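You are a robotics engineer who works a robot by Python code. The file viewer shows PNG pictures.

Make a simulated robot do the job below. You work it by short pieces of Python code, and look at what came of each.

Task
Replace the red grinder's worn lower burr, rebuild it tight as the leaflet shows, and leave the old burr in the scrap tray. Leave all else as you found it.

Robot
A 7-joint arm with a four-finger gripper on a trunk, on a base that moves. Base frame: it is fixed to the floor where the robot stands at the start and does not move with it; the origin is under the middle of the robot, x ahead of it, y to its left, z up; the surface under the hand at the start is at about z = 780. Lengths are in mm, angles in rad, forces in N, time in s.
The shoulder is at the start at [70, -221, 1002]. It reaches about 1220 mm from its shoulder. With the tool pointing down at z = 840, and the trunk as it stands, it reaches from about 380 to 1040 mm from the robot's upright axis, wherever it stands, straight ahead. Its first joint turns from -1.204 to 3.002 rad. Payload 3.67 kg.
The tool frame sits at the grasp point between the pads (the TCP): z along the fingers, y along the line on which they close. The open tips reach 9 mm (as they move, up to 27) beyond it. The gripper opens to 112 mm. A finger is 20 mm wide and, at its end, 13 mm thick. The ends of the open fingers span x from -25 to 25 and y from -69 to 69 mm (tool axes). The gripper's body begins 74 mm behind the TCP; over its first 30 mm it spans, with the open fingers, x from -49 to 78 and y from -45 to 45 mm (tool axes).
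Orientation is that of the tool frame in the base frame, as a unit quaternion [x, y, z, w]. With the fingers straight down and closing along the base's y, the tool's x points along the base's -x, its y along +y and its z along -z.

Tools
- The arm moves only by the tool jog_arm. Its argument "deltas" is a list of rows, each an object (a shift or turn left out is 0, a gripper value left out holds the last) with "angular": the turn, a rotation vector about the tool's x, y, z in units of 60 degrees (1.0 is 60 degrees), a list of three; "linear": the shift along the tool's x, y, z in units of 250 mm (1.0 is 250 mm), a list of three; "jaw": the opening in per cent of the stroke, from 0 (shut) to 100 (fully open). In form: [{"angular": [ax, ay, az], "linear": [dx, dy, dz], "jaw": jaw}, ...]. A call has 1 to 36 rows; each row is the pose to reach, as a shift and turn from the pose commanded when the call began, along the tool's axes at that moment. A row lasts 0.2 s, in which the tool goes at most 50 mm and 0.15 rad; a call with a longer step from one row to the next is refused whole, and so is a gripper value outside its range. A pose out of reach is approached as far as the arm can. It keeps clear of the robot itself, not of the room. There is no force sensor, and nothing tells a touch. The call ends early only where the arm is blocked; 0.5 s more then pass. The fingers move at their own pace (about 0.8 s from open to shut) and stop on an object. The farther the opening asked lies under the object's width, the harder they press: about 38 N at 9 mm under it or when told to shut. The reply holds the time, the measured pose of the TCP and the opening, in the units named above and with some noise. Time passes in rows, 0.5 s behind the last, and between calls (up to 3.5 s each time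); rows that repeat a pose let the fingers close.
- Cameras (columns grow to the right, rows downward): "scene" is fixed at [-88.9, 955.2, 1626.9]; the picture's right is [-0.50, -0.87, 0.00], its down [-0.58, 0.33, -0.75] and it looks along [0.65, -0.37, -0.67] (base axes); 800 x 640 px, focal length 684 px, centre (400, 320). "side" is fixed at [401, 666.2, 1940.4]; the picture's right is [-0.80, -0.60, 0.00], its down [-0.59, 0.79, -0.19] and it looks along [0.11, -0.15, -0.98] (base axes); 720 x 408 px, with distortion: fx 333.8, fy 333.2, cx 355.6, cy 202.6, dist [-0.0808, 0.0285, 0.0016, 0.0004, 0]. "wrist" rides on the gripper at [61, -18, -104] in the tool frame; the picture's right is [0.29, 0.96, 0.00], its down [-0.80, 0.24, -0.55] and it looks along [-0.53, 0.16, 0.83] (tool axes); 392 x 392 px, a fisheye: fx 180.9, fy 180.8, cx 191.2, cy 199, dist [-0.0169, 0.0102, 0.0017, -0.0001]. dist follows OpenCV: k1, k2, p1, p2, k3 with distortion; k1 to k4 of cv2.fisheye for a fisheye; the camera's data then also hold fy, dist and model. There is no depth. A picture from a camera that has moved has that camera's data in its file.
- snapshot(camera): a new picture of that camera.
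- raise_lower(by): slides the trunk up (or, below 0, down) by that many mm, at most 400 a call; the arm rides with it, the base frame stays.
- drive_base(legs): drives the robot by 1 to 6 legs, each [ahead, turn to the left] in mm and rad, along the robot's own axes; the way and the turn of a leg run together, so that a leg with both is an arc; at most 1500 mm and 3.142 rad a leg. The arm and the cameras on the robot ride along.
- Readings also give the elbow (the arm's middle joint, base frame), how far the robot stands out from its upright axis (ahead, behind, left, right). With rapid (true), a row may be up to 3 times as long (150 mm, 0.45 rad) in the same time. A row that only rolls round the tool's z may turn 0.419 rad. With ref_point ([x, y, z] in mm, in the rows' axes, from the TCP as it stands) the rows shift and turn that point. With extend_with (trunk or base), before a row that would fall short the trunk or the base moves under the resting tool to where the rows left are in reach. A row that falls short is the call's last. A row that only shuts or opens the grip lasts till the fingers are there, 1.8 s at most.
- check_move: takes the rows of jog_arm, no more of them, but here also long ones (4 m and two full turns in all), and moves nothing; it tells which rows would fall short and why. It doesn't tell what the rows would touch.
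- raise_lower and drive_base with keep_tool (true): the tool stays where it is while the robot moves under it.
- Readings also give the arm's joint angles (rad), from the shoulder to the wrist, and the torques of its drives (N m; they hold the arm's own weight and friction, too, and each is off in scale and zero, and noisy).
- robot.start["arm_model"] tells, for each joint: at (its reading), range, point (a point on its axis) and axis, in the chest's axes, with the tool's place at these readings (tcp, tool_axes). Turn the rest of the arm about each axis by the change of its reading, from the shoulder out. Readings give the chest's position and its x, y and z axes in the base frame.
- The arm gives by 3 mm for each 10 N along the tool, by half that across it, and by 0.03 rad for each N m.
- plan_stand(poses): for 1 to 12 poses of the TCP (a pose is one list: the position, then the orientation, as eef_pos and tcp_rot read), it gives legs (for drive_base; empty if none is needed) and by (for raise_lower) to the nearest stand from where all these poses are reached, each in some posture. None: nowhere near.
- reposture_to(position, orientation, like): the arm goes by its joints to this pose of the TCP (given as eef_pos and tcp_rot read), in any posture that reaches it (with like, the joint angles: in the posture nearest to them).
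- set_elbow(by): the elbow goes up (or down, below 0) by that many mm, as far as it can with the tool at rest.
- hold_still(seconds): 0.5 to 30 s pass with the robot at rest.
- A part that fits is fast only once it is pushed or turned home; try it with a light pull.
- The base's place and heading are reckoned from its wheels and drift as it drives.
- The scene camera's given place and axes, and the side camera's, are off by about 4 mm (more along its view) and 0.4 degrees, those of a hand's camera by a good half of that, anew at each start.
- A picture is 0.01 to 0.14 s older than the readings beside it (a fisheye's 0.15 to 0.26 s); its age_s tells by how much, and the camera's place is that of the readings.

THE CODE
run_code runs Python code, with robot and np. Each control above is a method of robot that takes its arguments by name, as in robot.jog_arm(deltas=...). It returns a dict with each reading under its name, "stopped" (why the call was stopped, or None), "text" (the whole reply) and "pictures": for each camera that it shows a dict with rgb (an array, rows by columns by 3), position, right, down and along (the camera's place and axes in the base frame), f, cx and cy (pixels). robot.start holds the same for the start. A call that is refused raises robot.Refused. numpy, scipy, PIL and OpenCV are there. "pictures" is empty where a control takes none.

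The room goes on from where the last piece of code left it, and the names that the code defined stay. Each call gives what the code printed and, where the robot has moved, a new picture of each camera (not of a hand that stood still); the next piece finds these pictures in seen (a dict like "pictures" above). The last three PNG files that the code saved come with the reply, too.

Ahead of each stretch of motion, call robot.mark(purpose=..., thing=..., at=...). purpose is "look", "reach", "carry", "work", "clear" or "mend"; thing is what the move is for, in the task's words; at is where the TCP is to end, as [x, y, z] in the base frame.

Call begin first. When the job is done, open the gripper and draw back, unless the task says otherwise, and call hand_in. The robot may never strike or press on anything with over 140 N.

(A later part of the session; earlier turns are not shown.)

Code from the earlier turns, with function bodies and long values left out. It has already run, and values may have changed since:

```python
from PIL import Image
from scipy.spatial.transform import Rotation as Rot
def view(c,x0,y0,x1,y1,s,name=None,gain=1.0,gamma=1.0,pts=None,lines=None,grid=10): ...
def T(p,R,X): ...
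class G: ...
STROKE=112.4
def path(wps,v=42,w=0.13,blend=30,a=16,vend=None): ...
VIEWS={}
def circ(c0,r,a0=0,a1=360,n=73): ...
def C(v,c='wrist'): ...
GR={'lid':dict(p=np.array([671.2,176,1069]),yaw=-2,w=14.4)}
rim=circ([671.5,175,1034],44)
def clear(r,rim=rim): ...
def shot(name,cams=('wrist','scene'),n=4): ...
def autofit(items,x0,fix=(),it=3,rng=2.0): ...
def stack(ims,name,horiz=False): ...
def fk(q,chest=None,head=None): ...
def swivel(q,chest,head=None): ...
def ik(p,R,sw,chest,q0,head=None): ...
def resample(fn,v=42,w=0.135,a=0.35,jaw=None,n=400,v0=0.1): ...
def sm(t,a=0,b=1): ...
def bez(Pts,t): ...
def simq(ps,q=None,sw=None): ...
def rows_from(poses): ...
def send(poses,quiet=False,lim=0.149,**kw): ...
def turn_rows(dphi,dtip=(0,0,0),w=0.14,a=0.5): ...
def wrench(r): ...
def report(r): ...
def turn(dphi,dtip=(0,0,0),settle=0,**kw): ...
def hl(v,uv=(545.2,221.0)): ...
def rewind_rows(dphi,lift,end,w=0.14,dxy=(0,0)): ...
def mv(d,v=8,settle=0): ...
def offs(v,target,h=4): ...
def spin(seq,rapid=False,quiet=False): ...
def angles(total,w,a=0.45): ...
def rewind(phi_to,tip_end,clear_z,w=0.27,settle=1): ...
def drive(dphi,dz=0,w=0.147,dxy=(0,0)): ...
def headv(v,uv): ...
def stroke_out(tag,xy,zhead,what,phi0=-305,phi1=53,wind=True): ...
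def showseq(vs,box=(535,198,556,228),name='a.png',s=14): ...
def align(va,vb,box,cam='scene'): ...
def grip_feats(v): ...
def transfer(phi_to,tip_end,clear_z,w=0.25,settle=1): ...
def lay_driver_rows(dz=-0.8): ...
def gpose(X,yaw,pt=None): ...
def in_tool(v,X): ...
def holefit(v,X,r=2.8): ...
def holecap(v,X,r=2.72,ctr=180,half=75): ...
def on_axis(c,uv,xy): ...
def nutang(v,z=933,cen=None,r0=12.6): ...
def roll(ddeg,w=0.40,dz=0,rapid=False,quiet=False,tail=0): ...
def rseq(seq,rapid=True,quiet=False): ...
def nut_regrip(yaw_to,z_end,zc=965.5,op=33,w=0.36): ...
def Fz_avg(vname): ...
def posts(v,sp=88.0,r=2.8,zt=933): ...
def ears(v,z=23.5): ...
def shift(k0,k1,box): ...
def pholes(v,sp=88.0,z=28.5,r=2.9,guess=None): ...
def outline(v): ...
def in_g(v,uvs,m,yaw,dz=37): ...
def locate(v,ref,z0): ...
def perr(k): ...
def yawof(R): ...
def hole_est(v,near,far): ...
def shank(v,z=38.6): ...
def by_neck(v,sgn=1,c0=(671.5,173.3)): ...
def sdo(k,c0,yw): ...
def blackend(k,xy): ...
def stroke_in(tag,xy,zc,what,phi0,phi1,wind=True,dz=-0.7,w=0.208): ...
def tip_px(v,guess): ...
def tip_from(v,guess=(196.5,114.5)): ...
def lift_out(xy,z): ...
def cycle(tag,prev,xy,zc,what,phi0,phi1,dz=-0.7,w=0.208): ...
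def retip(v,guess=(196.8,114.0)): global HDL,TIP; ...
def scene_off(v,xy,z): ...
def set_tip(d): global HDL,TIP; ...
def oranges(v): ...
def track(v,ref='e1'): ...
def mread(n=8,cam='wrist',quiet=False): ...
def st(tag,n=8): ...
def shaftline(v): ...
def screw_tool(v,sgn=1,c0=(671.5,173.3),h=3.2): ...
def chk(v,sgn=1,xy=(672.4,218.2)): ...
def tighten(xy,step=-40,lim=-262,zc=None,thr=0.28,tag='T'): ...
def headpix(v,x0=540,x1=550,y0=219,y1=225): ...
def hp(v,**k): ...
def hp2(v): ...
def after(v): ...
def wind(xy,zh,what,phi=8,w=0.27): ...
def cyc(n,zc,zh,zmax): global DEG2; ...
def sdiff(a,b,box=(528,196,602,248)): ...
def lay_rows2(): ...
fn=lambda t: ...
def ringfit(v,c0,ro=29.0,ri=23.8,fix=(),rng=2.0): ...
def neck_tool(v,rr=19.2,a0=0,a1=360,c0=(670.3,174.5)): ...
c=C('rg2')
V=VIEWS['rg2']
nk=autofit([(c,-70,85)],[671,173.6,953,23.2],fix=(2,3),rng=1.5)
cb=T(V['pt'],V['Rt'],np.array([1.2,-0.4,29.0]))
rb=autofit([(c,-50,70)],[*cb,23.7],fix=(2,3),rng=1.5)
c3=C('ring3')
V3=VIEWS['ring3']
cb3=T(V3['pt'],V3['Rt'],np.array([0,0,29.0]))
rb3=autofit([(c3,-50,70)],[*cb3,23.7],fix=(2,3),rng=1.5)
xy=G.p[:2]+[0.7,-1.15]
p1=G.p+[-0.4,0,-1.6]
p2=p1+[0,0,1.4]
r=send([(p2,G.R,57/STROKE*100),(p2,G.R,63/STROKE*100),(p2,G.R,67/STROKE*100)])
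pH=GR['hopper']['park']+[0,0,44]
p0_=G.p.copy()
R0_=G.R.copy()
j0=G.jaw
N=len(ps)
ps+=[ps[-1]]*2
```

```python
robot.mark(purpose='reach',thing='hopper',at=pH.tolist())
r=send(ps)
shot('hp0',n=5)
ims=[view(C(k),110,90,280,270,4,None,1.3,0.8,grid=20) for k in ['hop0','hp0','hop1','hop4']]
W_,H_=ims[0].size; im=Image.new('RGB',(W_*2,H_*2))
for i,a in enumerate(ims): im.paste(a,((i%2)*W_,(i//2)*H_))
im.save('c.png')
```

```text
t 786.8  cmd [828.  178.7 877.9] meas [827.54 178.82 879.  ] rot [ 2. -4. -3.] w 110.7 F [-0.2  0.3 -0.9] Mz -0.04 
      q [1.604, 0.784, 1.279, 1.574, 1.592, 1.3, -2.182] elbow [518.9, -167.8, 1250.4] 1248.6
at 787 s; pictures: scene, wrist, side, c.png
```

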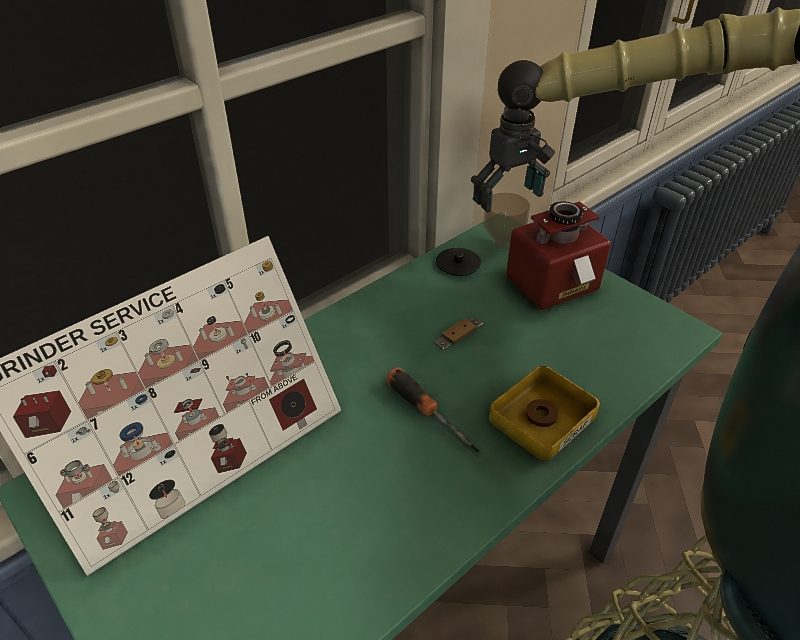

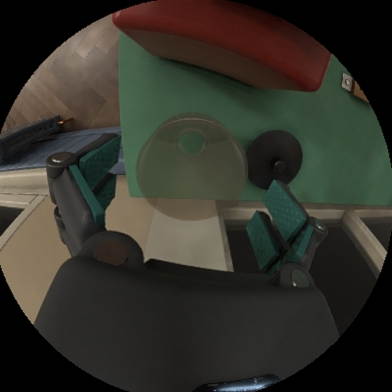

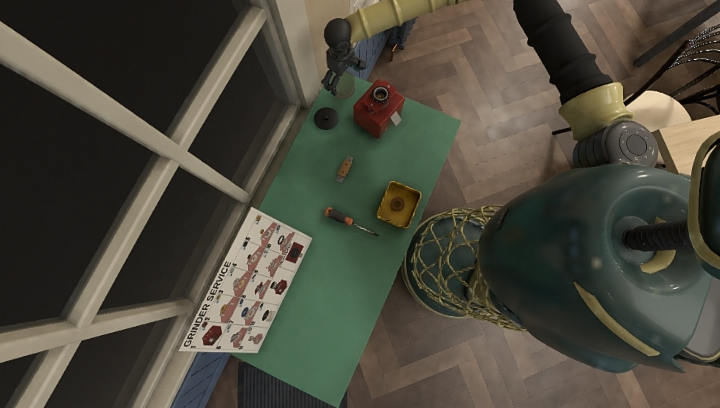

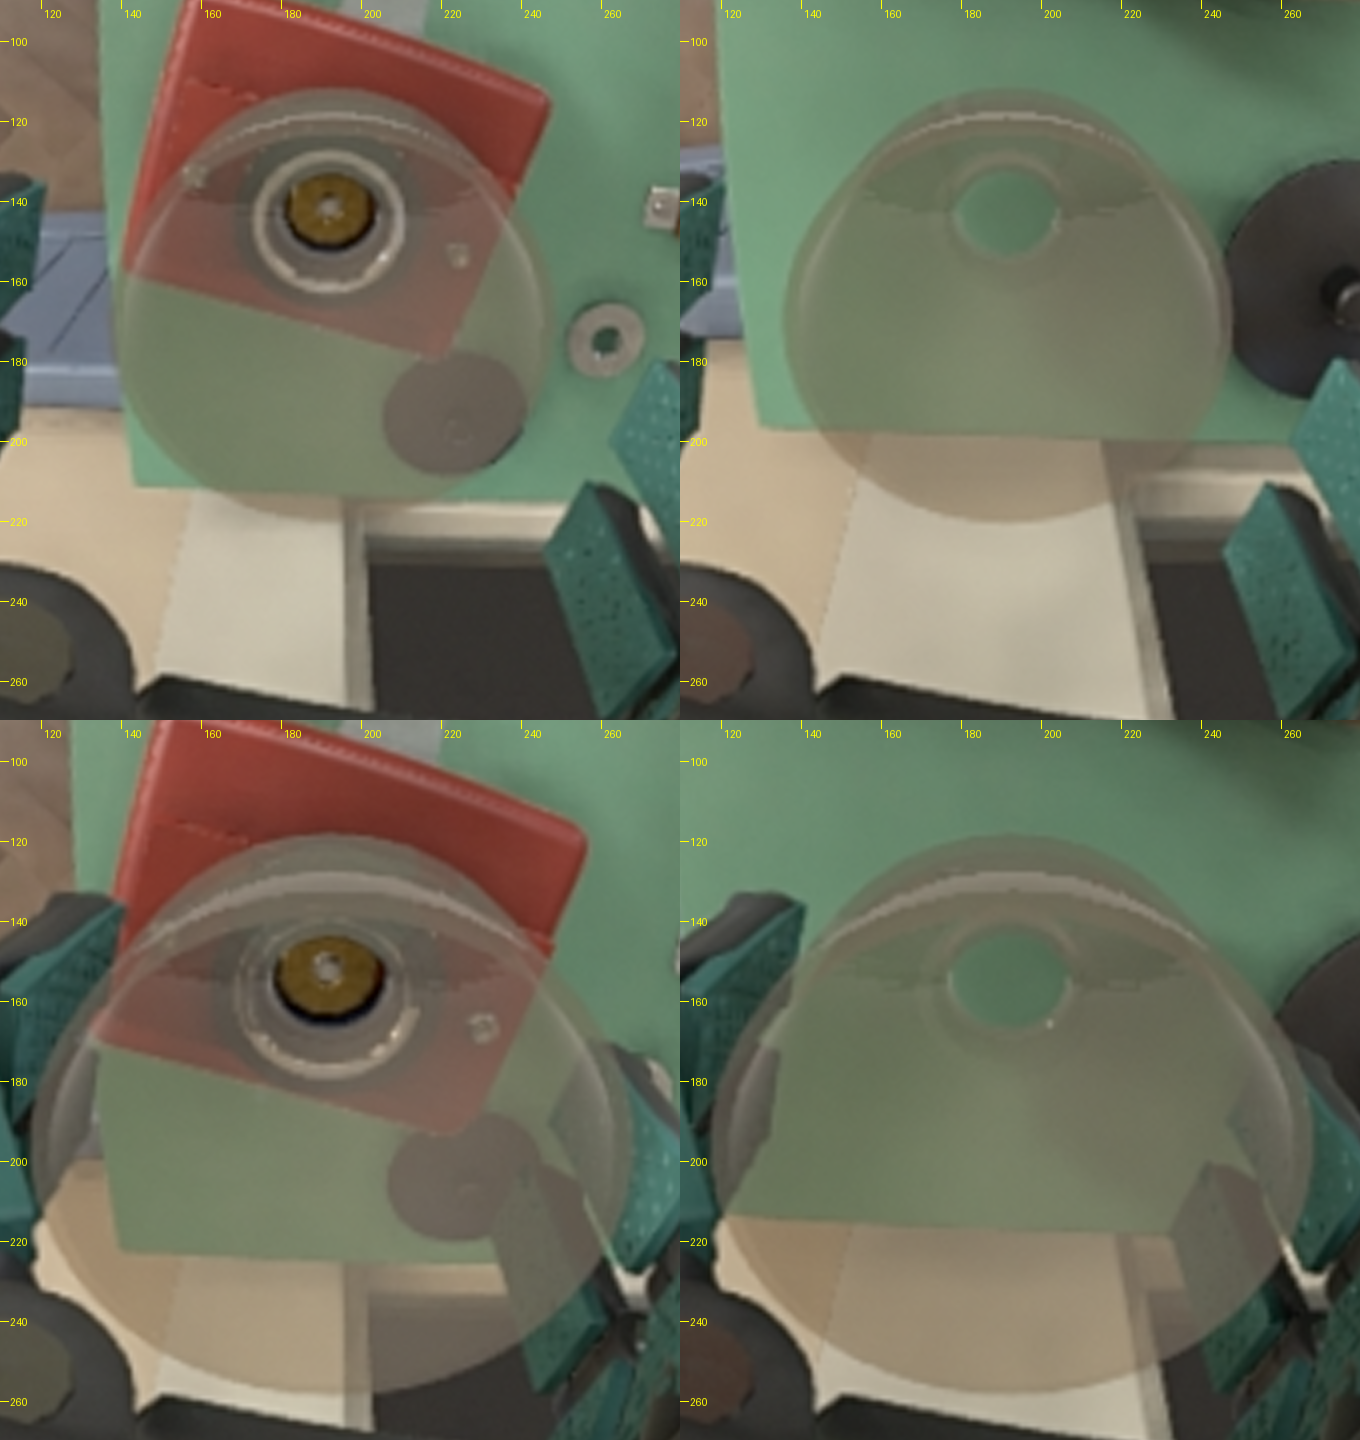

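```python
pg=np.array([827.8,178.4,858.9])
ps=path([(pg+[0,0,18],None,108),(pg,None,103,8)],v=16)
ps+=[(pg,G.R,82/STROKE*100)]*3
r=send(ps)
shot('hp1',n=5)
stack([view(C(k),110,100,280,270,5,None,1.3,0.8,grid=20) for k in ['hop4','hp1']],'c.png',True)
```

```text
t 789.0  cmd [827.8 178.4 833.9] meas [828.44 179.12 834.6 ] rot [ 2. -0. -1.] w 88.1 F [ 0.8 -0.7  0.4] Mz -0.01 
      q [1.552, 0.771, 1.272, 1.548, 1.564, 1.258, -2.187] elbow [520.1, -163.9, 1228.3] 1247.3
at 789 s; pictures: scene, wrist, side, c.png
```

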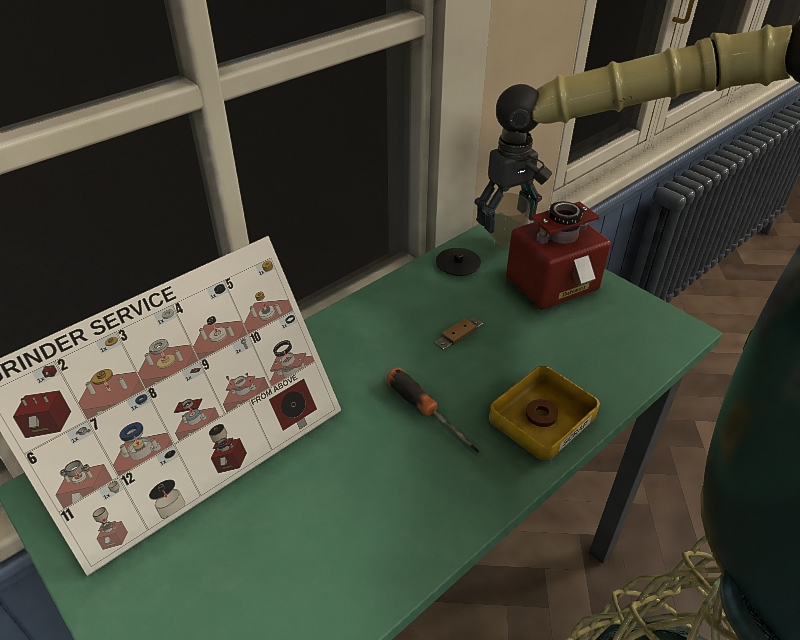

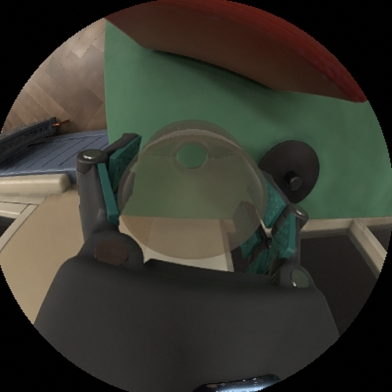

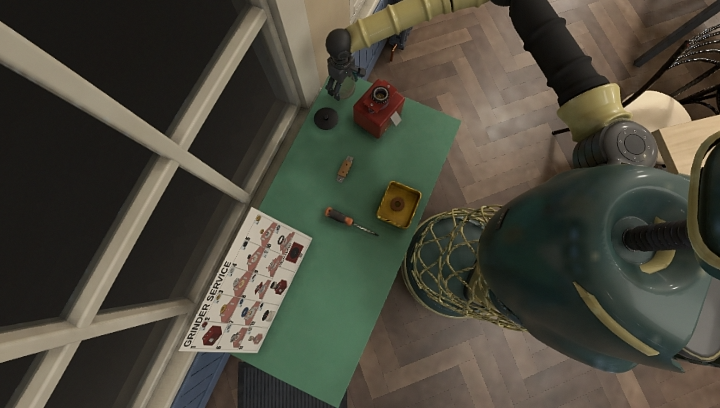

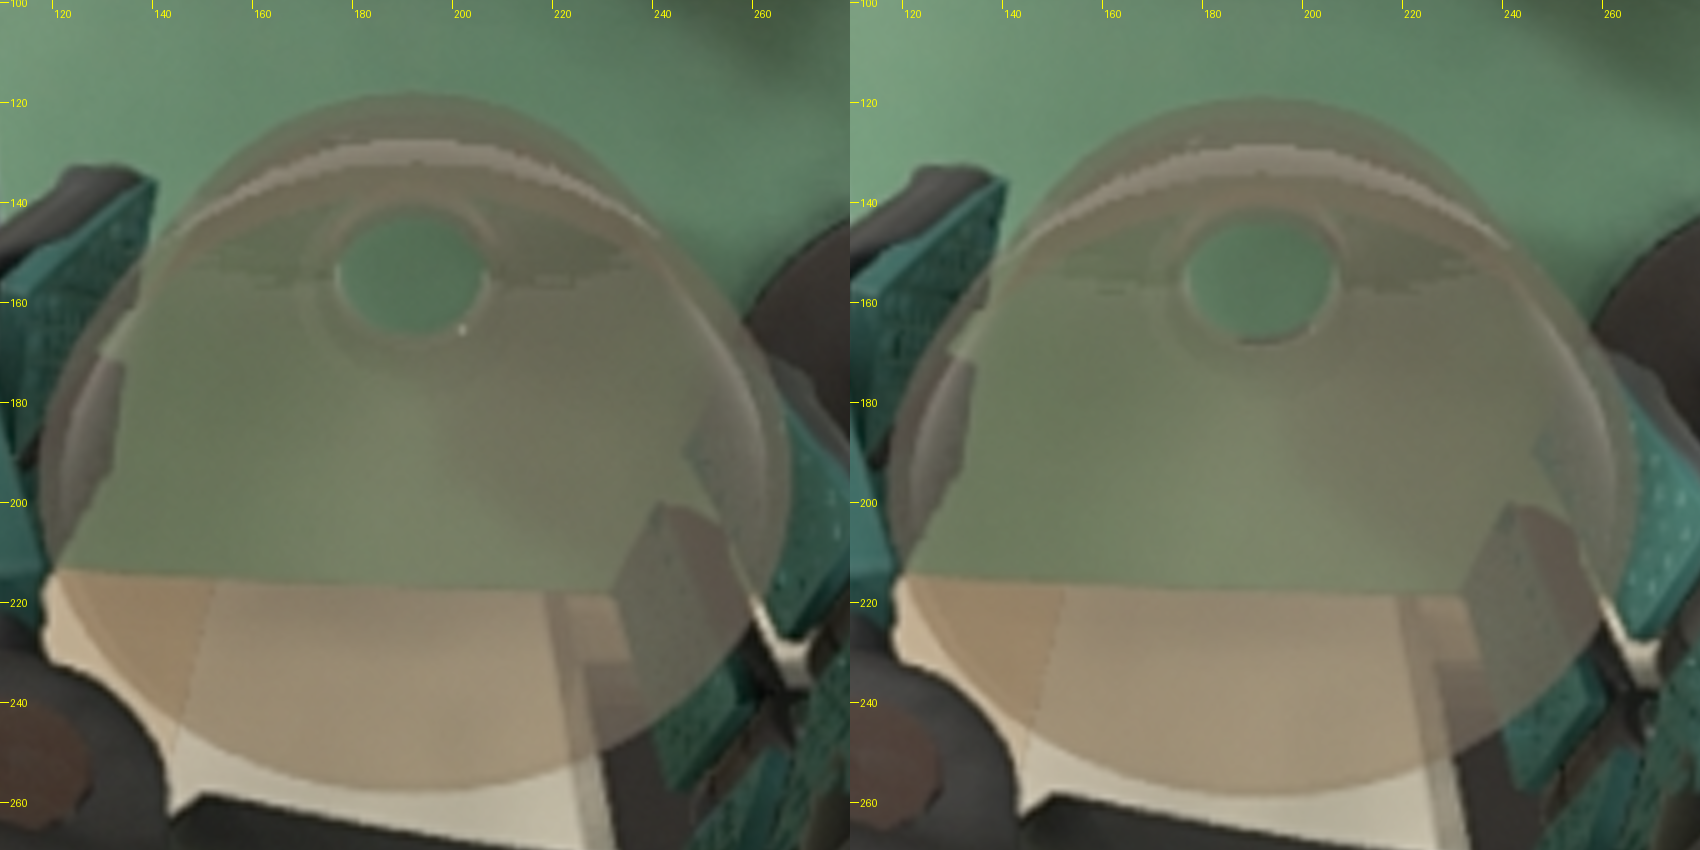

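```python
pH=np.array([670.0,173.6,1037.5]); p0_=G.p.copy(); R0_=G.R.copy()
ps=resample(lambda t:(bez([p0_,p0_+[0,0,190],[810,177,1140],[670,173.6,1110],pH],t),R0_),a=0.3); ps+=[ps[-1]]*2
for p,R,j in ps: print(p.round(0),end='; ')
robot.mark(purpose='carry',thing='hopper into the neck',at=[670,173.6,1017.6])
r=send(ps)
shot('hp2',n=6)
def neck_o(v,c0=(670.6,173.8)):
    c=C(v); nk=autofit([(c,0,360)],[*c0,953,23.2],fix=(2,3),rng=1.5); return nk,in_tool(v,nk[0][:3]).round(2)
def spig(v,zt=80,r0=15,c0=(0,0)):
    V=VIEWS[v]; c=C(v); X=T(V['pt'],V['Rt'],np.array([*c0,zt])); f=autofit([(c,-80,80)],[*X,r0],fix=(2,3),rng=1.5); return f,in_tool(v,f[0][:3]).round(2)
for v in ('hop1','hop2','hop3','hp2'): print(v,neck_o(v))
for v in ('hop4','hp1','hp2'): print(v,spig(v))
stack([view(C(k),155,120,230,195,8,None,1.4,0.8,grid=10) for k in ['hop2','hp2','hop3']],'c.png',True)
```

```text
[828. 178. 869.]; [828. 178. 891.]; [827. 178. 925.]; [824. 178. 965.]; [ 817.  178. 1006.]; [ 805.  177. 1045.]; [ 782.  177. 1078.]; [ 745.  176. 1095.]; [ 706.  175. 1089.]; [ 680.  174. 1067.]; [ 671.  174. 1047.]; [ 670.  174. 1038.]; [ 670.  174. 1038.]; [ 670.  174. 1038.]; t 792.1  cmd [ 670.   173.6 1012.5] meas [ 671.2   173.32 1013.3 ] rot [ 2.  2. -1.] w 88.1 F [-0.3  0.3 -1.8] Mz 0.04 
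      q [1.785, 0.986, 1.332, 2.028, 1.651, 1.464, -1.943] elbow [442.2, -250.6, 1307.4] 1247.6
hop1 ((array([670.47, 174.42, 953.  ,  23.2 ]), 0.34, [40]), array([-0.55, -0.52, 65.32]))
hop2 ((array([670.35, 175.2 , 953.  ,  23.2 ]), 0.29, [58]), array([ 0.12, -0.13, 72.54]))
hop3 ((array([671.13, 174.61, 953.  ,  23.2 ]), 0.39, [52]), array([  0.18,  -0.39, 108.69]))
hp2 ((array([670.19, 173.95, 953.  ,  23.2 ]), 0.35, [39]), array([ 0.17,  0.46, 85.02]))
hop4 ((array([827.73, 179.06, 780.13,  15.  ]), 0.37, [18]), array([ 0.32,  0.22, 80.  ]))
hp1 ((array([830.96, 179.14, 779.56,  15.  ]), 0.45, [17]), array([-2.51,  0.12, 80.  ]))
hp2 ((array([672.18, 174.18, 958.02,  15.  ]), 0.42, [24]), array([-1.8 ,  0.77, 80.  ]))
at 792 s; pictures: scene, wrist, side, c.png
```

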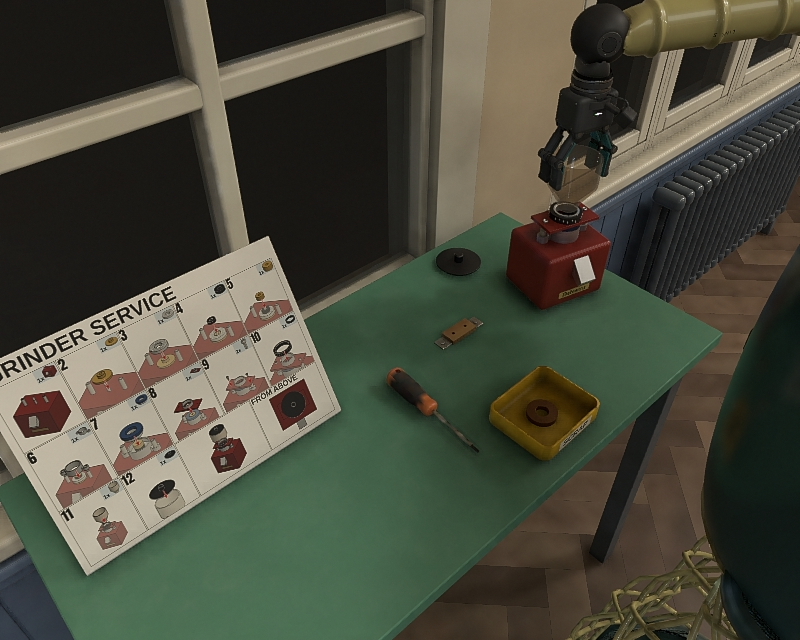

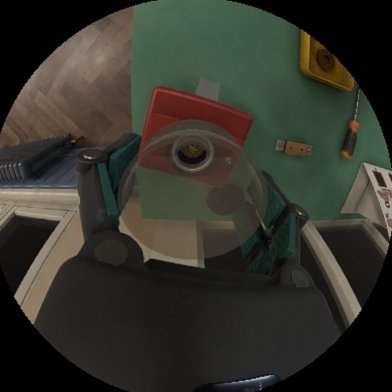

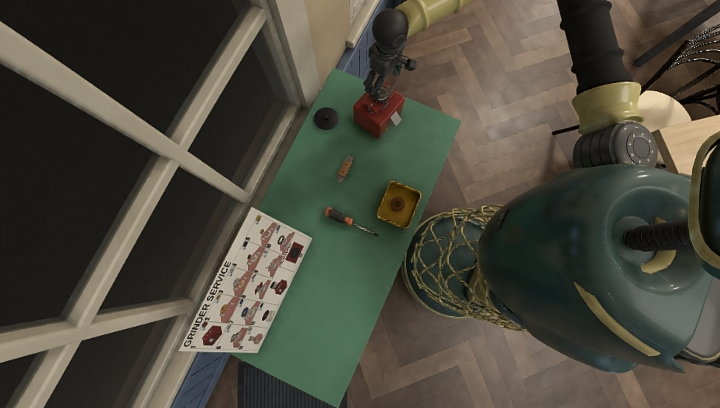

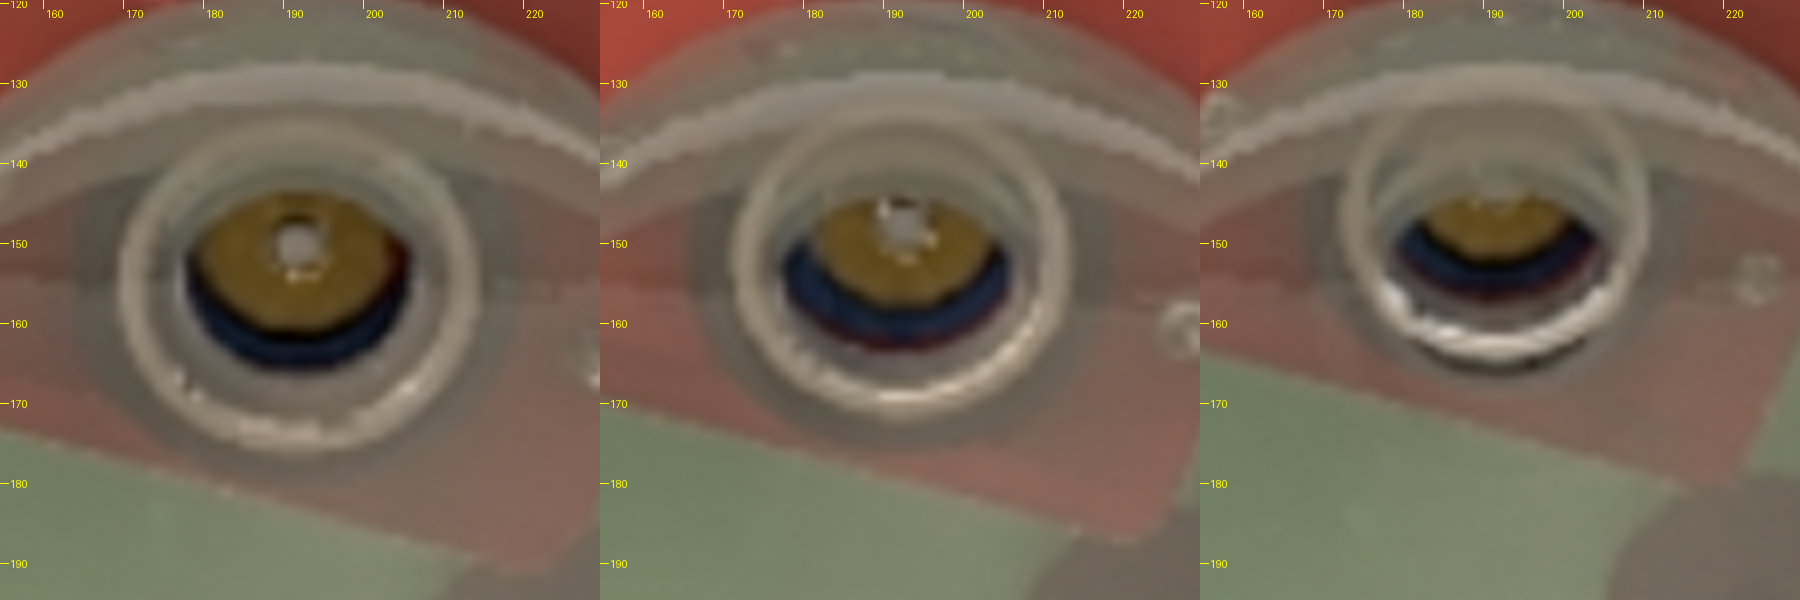

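```python
xy=G.p[:2]+[-1.1,0.7]
r=send([(np.r_[xy,z],G.R,G.jaw) for z in (1036.3,1034,1031,1028)])
if wrench(r)[2]<3:
    r=send([(np.r_[xy,z],G.R,G.jaw) for z in (1025,1021.5,1018.5,1016.6)])
shot('hp3',n=5)
print(neck_o('hp3'),VIEWS['hp3']['pt'],VIEWS['hop1']['pt'])
stack([view(C(k),155,120,230,195,7,None,1.4,0.8,grid=10) for k in ['hop1','hp3']]+[view(C(k,'scene'),540,165,605,240,7,None,1.4,0.7,grid=10) for k in ['hop1','hp3']],'c.png',True)
```

```text
t 793.3  cmd [ 668.9  174.3 1003. ] meas [ 669.95  172.82 1002.8 ] rot [ 2. -0. -1.] w 88.1 F [ 2.  -0.2 -1.3] Mz -0.02 
      q [1.775, 0.986, 1.321, 2.033, 1.635, 1.45, -1.937] elbow [446.2, -249.0, 1304.9] 1247.6
t 794.3  cmd [668.9 174.3 991.6] meas [669.8  173.32 991.9 ] rot [ 2. -6.  1.] w 88.1 F [ 2.  -0.1 -0. ] Mz 0.01 
      q [1.766, 0.986, 1.312, 2.033, 1.621, 1.435, -1.936] elbow [445.7, -250.1, 1301.5] 1247.7
((array([670.29, 173.33, 953.  ,  23.2 ]), 0.45, [59]), array([-0.15, -0.54, 64.16])) [ 669.86  173.74 1017.16] [ 670.2   175.04 1018.32]
at 794 s; pictures: scene, wrist, side, c.png
```

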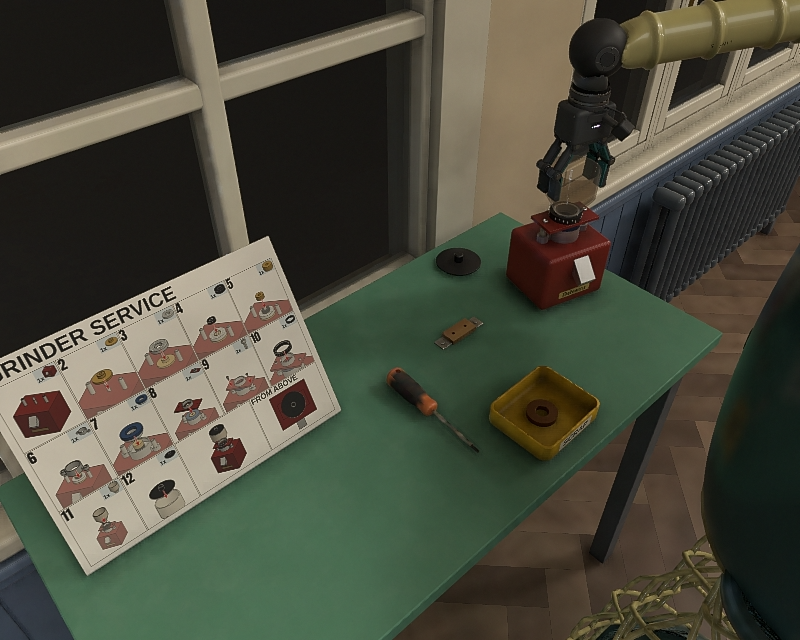

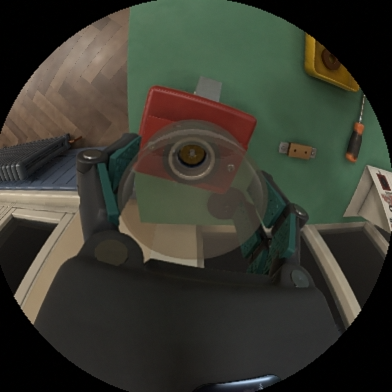

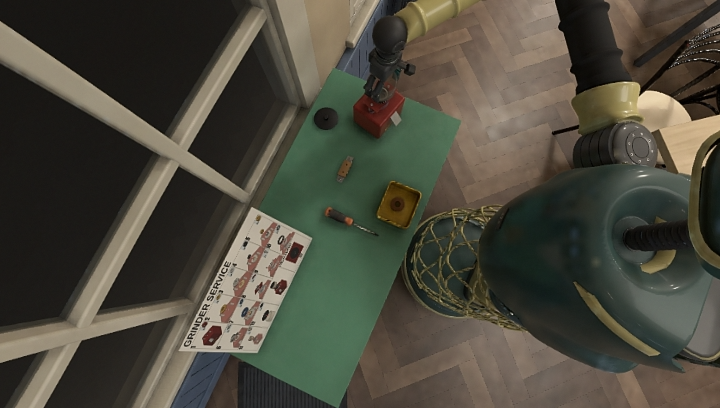

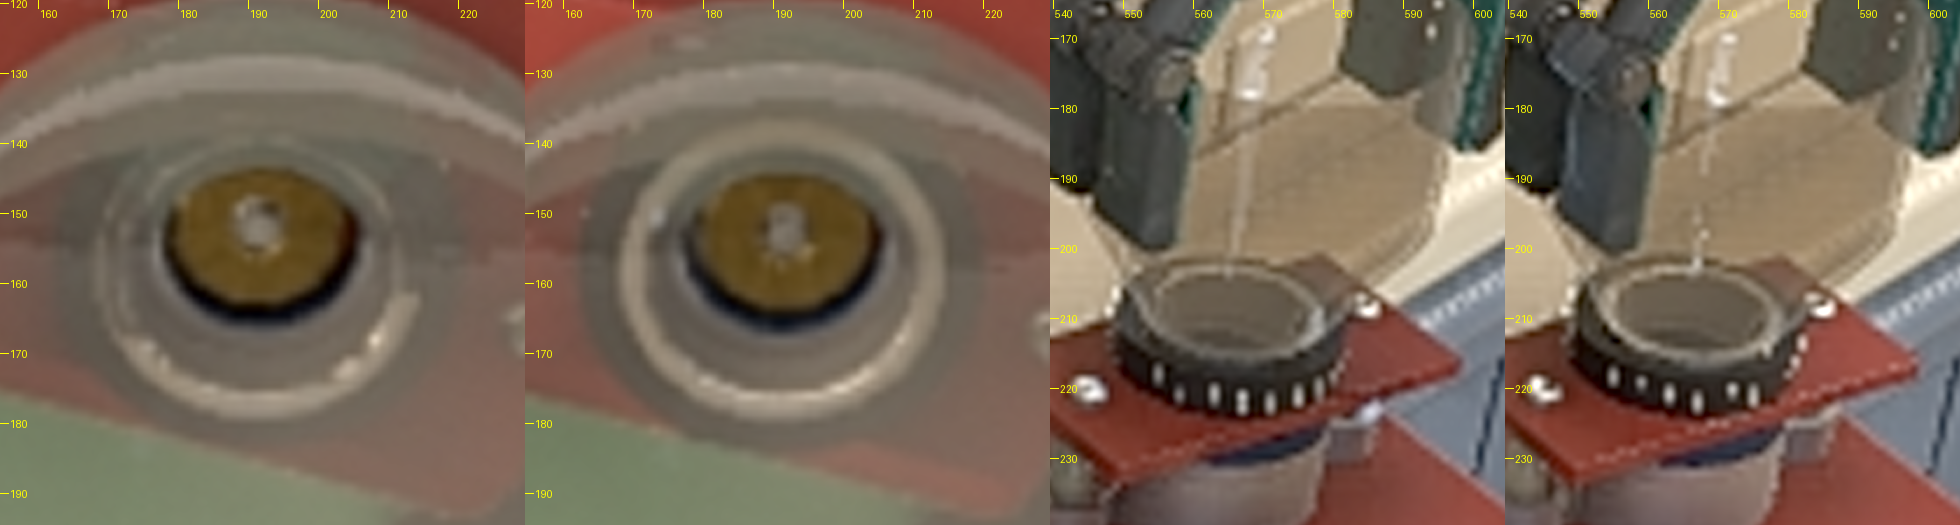

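```python
p1=G.p+[0.7,-0.5,-2.2]; p2=p1+[0,0,2.2]
robot.mark(purpose='work',thing='press the hopper home',at=p1.tolist())
r=send([(p1,G.R,G.jaw)]*2)
robot.mark(purpose='clear',thing='let go of the hopper',at=p2.tolist())
r=send([(p2,G.R,88/STROKE*100),(p2,G.R,95/STROKE*100),(p2,G.R,104/STROKE*100)])
shot('hp4',n=4)
stack([view(C(k,'scene'),535,140,615,240,8,None,1.4,0.7,grid=10) for k in ['hop0','hp4']],'c.png',True)
pH=GR['lid']['park']+[0,0,39]; p0_=G.p.copy(); R0_=G.R.copy(); j0=G.jaw
ps=resample(lambda t:(bez([p0_,p0_+[0,0,130],[818,297,1170],pH+[0,0,130],pH],t),R0_),a=0.3); N=len(ps)
ps=[(p,R,j0+(36/STROKE*100-j0)*sm((i+1)/N,0.35,0.8)) for i,(p,R,j) in enumerate(ps)]; ps+=[ps[-1]]*2
pp=ps+[(GR['lid']['park'],R0_,0)]
Q=simq(pp); ch=G.last['chest position']
print(rim.mean(0),np.ptp(rim,axis=0))
for (p,R,j),q in zip(pp,Q):
    _,_,P,A=fk(q,ch); print(p.round(0),round(j),'clear',round(clear({'joint angles':q,'chest position':ch})),'elbow',P[3].round(0),'wrist',P[5].round(0))
```

```text
t 794.7  cmd [669.6 173.8 989.4] meas [669.95 173.27 991.8 ] rot [ 4. -0. -1.] w 88.1 F [0.2 0.1 4.1] Mz 0.03 
      q [1.765, 0.986, 1.312, 2.028, 1.627, 1.435, -1.941] elbow [445.7, -250.1, 1301.5] 1247.8
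t 795.8  cmd [669.6 173.8 991.6] meas [668.9  173.97 992.3 ] rot [ 4.  2. -1.] w 103.0 F [-0.1  0.1 -1.3] Mz 0.04 
      q [1.765, 0.984, 1.311, 2.028, 1.627, 1.435, -1.941] elbow [445.7, -250.1, 1301.5] 1247.6
[ 672.1  175.  1034. ] [88. 88.  0.]
[ 670.  174. 1026.] 93 clear 217 elbow [ 449. -250. 1306.] wrist [ 670.  174. 1248.]
[ 673.  176. 1046.] 93 clear 238 elbow [ 450. -247. 1317.] wrist [ 673.  176. 1268.]
[ 683.  185. 1075.] 93 clear 264 elbow [ 456. -238. 1332.] wrist [ 683.  185. 1297.]
[ 706.  204. 1100.] 93 clear 288 elbow [ 473. -216. 1344.] wrist [ 706.  204. 1322.]
[ 736.  229. 1108.] 92 clear 297 elbow [ 495. -188. 1345.] wrist [ 736.  229. 1330.]
[ 764.  252. 1096.] 88 clear 287 elbow [ 516. -159. 1336.] wrist [ 764.  252. 1317.]
[ 786.  270. 1068.] 77 clear 264 elbow [ 532. -137. 1320.] wrist [ 786.  270. 1290.]
[ 801.  282. 1034.] 63 clear 235 elbow [ 543. -122. 1300.] wrist [ 801.  282. 1255.]
[810. 290. 996.] 49 clear 203 elbow [ 550. -111. 1279.] wrist [ 810.  290. 1217.]
[815. 294. 957.] 38 clear 170 elbow [ 555. -103. 1257.] wrist [ 815.  294. 1178.]
[817. 296. 918.] 32 clear 137 elbow [ 557.  -98. 1236.] wrist [ 817.  296. 1139.]
[818. 297. 886.] 32 clear 111 elbow [ 558.  -93. 1218.] wrist [ 818.  297. 1107.]
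[818. 297. 865.] 32 clear 94 elbow [ 559.  -91. 1206.] wrist [ 818.  297. 1086.]
[818. 297. 855.] 32 clear 86 elbow [ 559.  -90. 1201.] wrist [ 818.  297. 1077.]
[818. 297. 855.] 32 clear 86 elbow [ 559.  -90. 1201.] wrist [ 818.  297. 1077.]
[818. 297. 855.] 32 clear 86 elbow [ 559.  -90. 1201.] wrist [ 818.  297. 1077.]
[818. 297. 816.] 0 clear 56 elbow [ 559.  -84. 1179.] wrist [ 818.  297. 1038.]
at 796 s; pictures: scene, wrist, side, c.png
```

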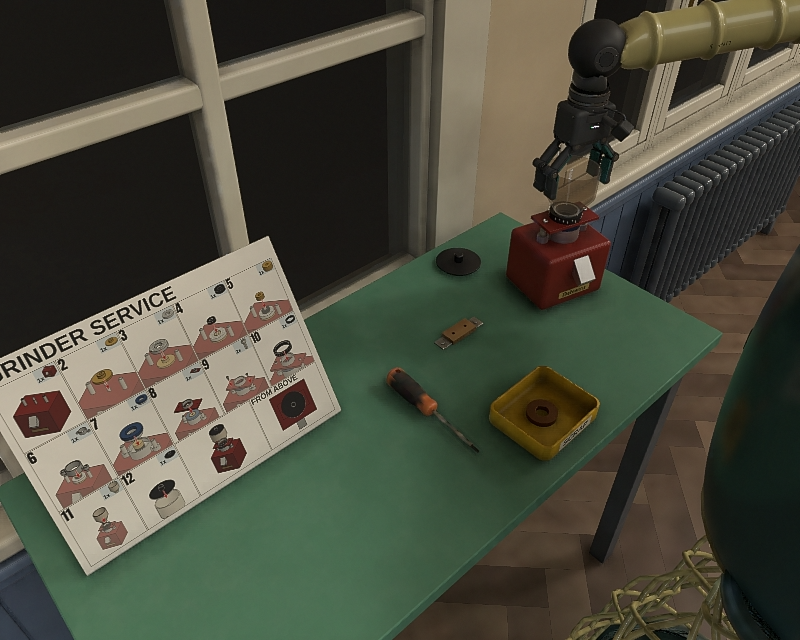

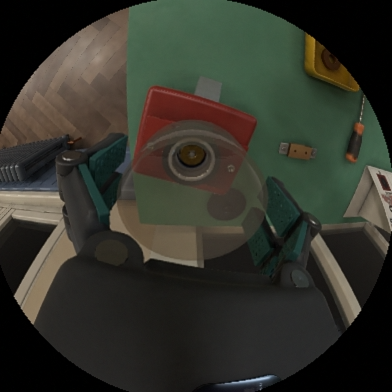

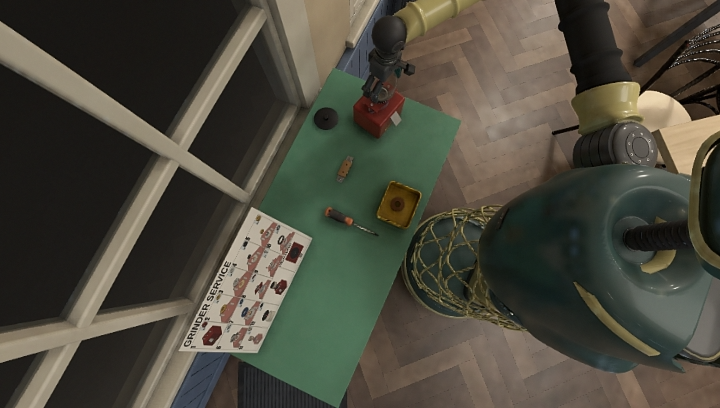

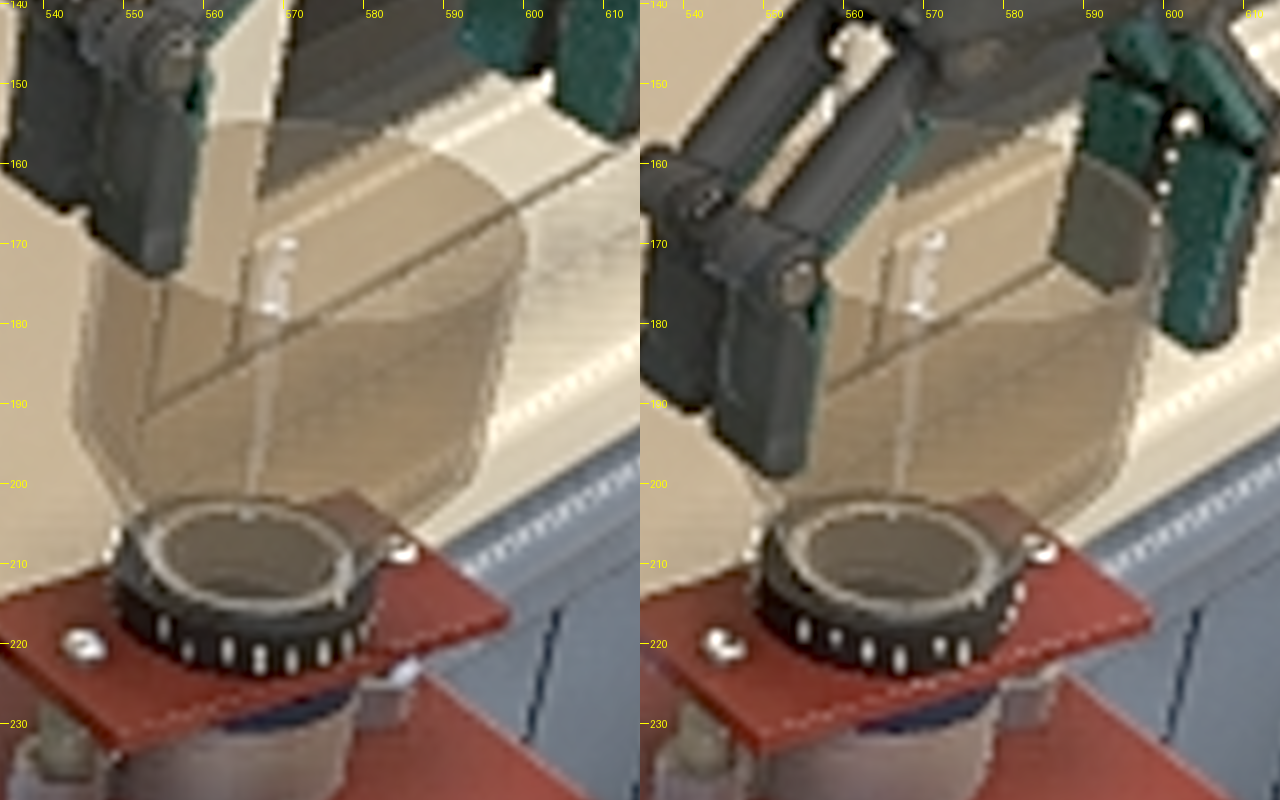

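```python
q0=np.array(G.last['joint angles']); sw0=swivel(q0,ch); pl=GR['lid']['park']
def test(p,R,dsw=0,dch=0):
    c2=np.array(ch)+[0,0,dch]; q=Q[-1].copy()
    for f in np.linspace(0,1,6): q,e=ik(p,R,sw0+dsw*f,c2,q)
    _,_,P,A=fk(q,c2); return round(clear({'joint angles':q,'chest position':c2})),P[3].round(0),P[5].round(0),q.round(2)
for d in (-0.6,-0.4,-0.2,0,0.2,0.4,0.6): print('swivel',d,test(pl,R0_,d))
for d in (40,80): print('trunk',d,test(pl,R0_,0,d))
for a in (6,10,14):
    R=Rot.from_rotvec(np.radians(a)*np.array([0,1.,0])).as_matrix()@R0_; print('lean',a,test(pl,R))
# the contact seen at the start
for l in G.log[2:7]:
    r=l['r']; print(r['time_s'],l['p'].round(0),round(clear(r)) if True else '',wrench(r)[:3].round(1))
```

```text
swivel -0.6 (15, array([ 505.,  -67., 1004.]), array([ 818.,  297., 1038.]), array([ 0.98,  0.54,  2.07,  1.48,  1.06,  1.68, -2.18]))
swivel -0.4 (13, array([ 525.,  -85., 1060.]), array([ 818.,  297., 1038.]), array([ 1.12,  0.59,  1.84,  1.48,  1.2 ,  1.55, -2.12]))
swivel -0.2 (36, array([ 543.,  -90., 1119.]), array([ 818.,  297., 1038.]), array([ 1.28,  0.61,  1.61,  1.48,  1.34,  1.42, -2.08]))
swivel 0 (56, array([ 559.,  -84., 1179.]), array([ 818.,  297., 1038.]), array([ 1.43,  0.6 ,  1.36,  1.48,  1.48,  1.28, -2.06]))
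swivel 0.2 (74, array([ 570.,  -65., 1237.]), array([ 818.,  297., 1038.]), array([ 1.58,  0.55,  1.13,  1.48,  1.62,  1.14, -2.05]))
swivel 0.4 (89, array([ 579.,  -36., 1291.]), array([ 818.,  297., 1038.]), array([ 1.71,  0.49,  0.92,  1.48,  1.77,  1.  , -2.07]))
swivel 0.6 (102, array([ 583.,    3., 1338.]), array([ 818.,  297., 1038.]), array([ 1.81,  0.4 ,  0.72,  1.48,  1.95,  0.87, -2.12]))
trunk 40 (60, array([ 558.,  -76., 1196.]), array([ 818.,  297., 1038.]), array([ 1.38,  0.58,  1.36,  1.45,  1.45,  1.24, -2.07]))
trunk 80 (64, array([ 556.,  -67., 1213.]), array([ 818.,  297., 1038.]), array([ 1.34,  0.56,  1.36,  1.4 ,  1.42,  1.21, -2.08]))
lean 6 (65, array([ 563.,  -71., 1177.]), array([ 841.,  297., 1037.]), array([ 1.43,  0.57,  1.37,  1.41,  1.59,  1.34, -2.13]))
lean 10 (69, array([ 567.,  -61., 1174.]), array([ 856.,  297., 1035.]), array([ 1.43,  0.55,  1.37,  1.36,  1.65,  1.38, -2.17]))
lean 14 (73, array([ 570.,  -51., 1171.]), array([ 872.,  297., 1031.]), array([ 1.42,  0.53,  1.38,  1.31,  1.71,  1.43, -2.21]))
4.1 [ 671.  175. 1069.] 242 [ 0.1 -0.3 -0.1]
5.0 [ 671.  175. 1094.] 263 [-0.   0.2  0.1]
8.5 [818. 297. 819.] 28 [-0.3 -0.8 30.3]
13.3 [818. 297. 816.] 69 [-0.6 -0.2 -0.6]
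13.9 [818. 297. 816.] 67 [-0.1  0.1  0.7]
at 796 s; pictures: none, as the robot has not moved
```

```python
pH=GR['lid']['park']+[0,0,50]
ps=resample(lambda t:(bez([p0_,p0_+[0,0,130],[818,297,1170],pH+[0,0,130],pH],t),R0_),a=0.3); N=len(ps)
ps=[(p,R,j0+(36/STROKE*100-j0)*sm((i+1)/N,0.35,0.8)) for i,(p,R,j) in enumerate(ps)]; ps+=[ps[-1]]
robot.mark(purpose='reach',thing='lid',at=pH.tolist())
r=send(ps); print('clear',clear(r))
sw=swivel(np.array(r['joint angles']),r['chest position']); print('swivel',sw,sw0)
r=robot.set_elbow(by=85); G.last=r; report(r); print(r['text'][:200]); print('clear',clear(r))
shot('ld0',n=5)
stack([view(C(k),110,100,280,270,5,None,1.8,0.7,grid=20) for k in ['lid0','ld0']],'c.png',True)
```

```text
t 799.0  cmd [818.  296.7 841.4] meas [819.26 298.61 842.7 ] rot [ 6.  2. -1.] w 35.8 F [-0.1 -0.  -0.8] Mz 0.02 
      q [1.546, 0.606, 1.288, 1.52, 1.567, 1.269, -2.047] elbow [561.3, -85.0, 1229.2] 1251.6
clear 103.0189204123585
swivel 0.21188039954921786 0.14367887985471922
t 800.0  cmd [818.  296.7 841.4] meas [819.01 298.6  842.9 ] rot [ 6. -0. -1.] w 35.8 F [-0.6  0.2 -0.4] Mz 0.05 
      q [1.553, 0.602, 1.274, 1.52, 1.574, 1.26, -2.047] elbow [563.5, -85.9, 1236.0] 1252.5
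time_s: 800.0
eef_pos: [818.8, 297.9, 867.9]
tcp_rot: [0.019, 1.0, 0.003, 0.0]
gripper_width: 35.8
joint angles: [1.553, 0.602, 1.274, 1.52, 1.574, 1.26, -2.047]
joint torques: [56.95, -0.94, 18.06, 1
clear 103.40703921089742
at 800 s; pictures: scene, wrist, side, c.png
```

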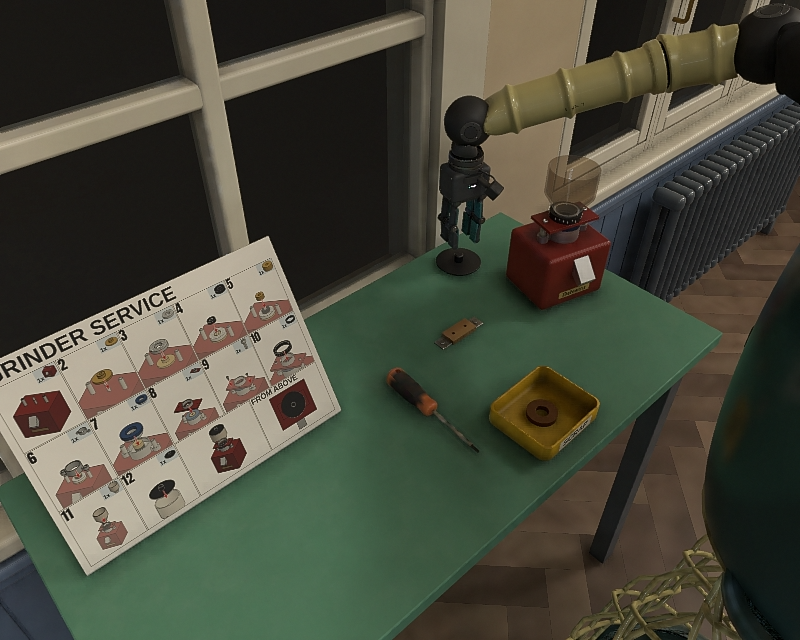

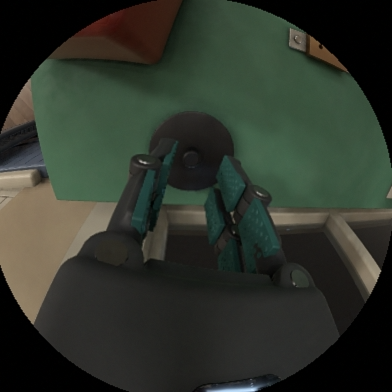

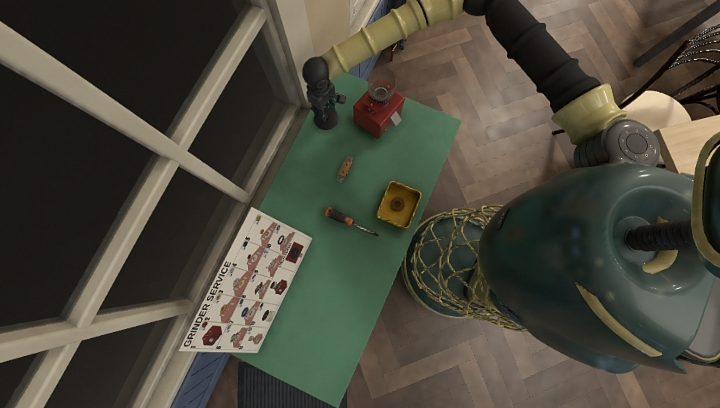

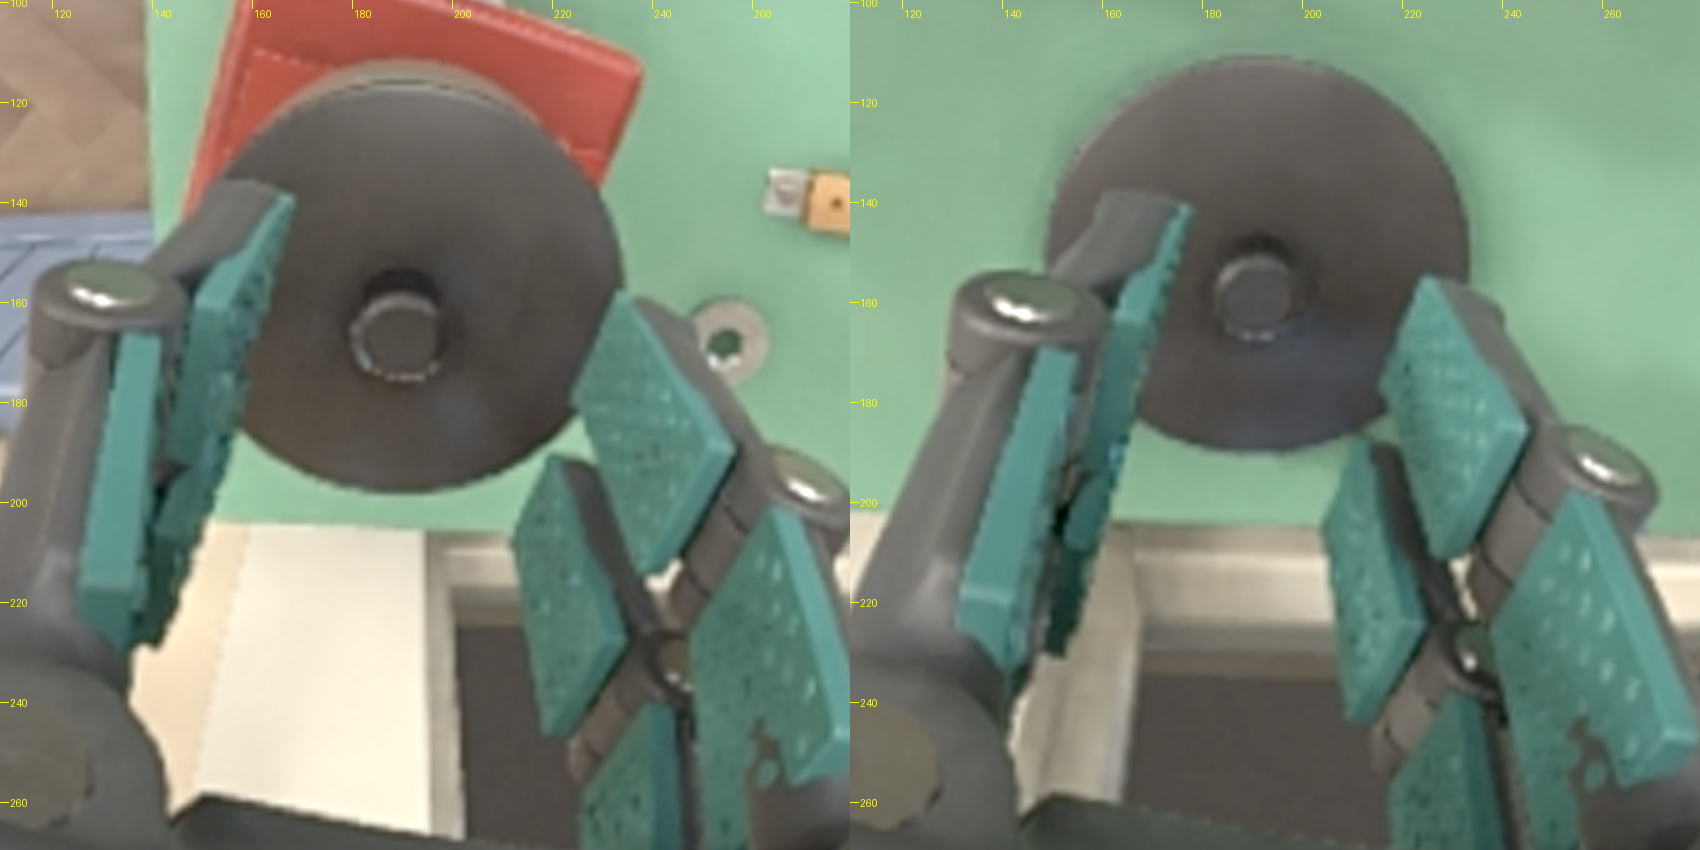

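```python
print(G.last['text'][200:])
q=np.array(G.last['joint angles']); ch=G.last['chest position']; sw=swivel(q,ch)
q2,_=ik(GR['lid']['park'],G.R,sw,ch,q); print('clear at grasp',clear({'joint angles':q2,'chest position':ch}))
def lidfit(v,c0,arcs,r0=45,fix=(2,)):
    c=C(v); f=autofit([(c,a,b) for a,b in arcs],[*c0,r0],fix=fix,rng=3,it=2); f=autofit([(c,a,b) for a,b in arcs],f[0],fix=fix,rng=1.5); return f,in_tool(v,f[0][:3]).round(2)
ims=[]
for v,c0,arcs in [('lid0',[671,175,1037],[(-40,30),(105,150),(210,235)]),('ld0',[818,297,785],[(-40,25),(100,250)]),('lid4',[818,297,787],[(-15,15),(110,215)])]:
    f,t=lidfit(v,c0,arcs); print(v,f,t); x=f[0]
    ims.append(view(C(v),120,100,260,240,4,None,1.8,0.7,grid=20,lines=[circ(x[:3],x[3])]))
ims.append(view(C('lid1'),120,100,260,240,4,None,1.8,0.7,grid=20))
W_,H_=ims[0].size; im=Image.new('RGB',(W_*2,H_*2))
for i,a in enumerate(ims): im.paste(a,((i%2)*W_,(i//2)*H_))
im.save('c.png')
```

```text
.17, -0.11, 0.01, 0.13]
elbow: [563.5, -85.9, 1236.0]
trunk travel left (down, up): [-699.0, 141.0]
robot x, y, heading: [-17.4, 327.7, 0.14]
stands out: [887.0, 280.0, 300.0, 581.0]
chest position: [-18.0, 326.1, 1252.5]
chest axes: [[0.9904, 0.1382, -0.0002], [-0.1382, 0.9904, 0.0004], [0.0003, -0.0003, 1.0]]
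clear at grasp 64.28957574793745
lid0 (array([ 671.18,  174.98, 1037.  ,   46.12]), 0.21, [10, 6, 6]) [-4.16 -0.67 69.79]
ld0 (array([818.84, 297.43, 785.  ,  46.49]), 0.22, [8, 22]) [-0.28 -1.1  81.79]
lid4 (array([818.25, 296.45, 787.  ,  46.22]), 0.22, [5, 17]) [-0.32 -0.24 30.77]
at 800 s; pictures: c.png
```

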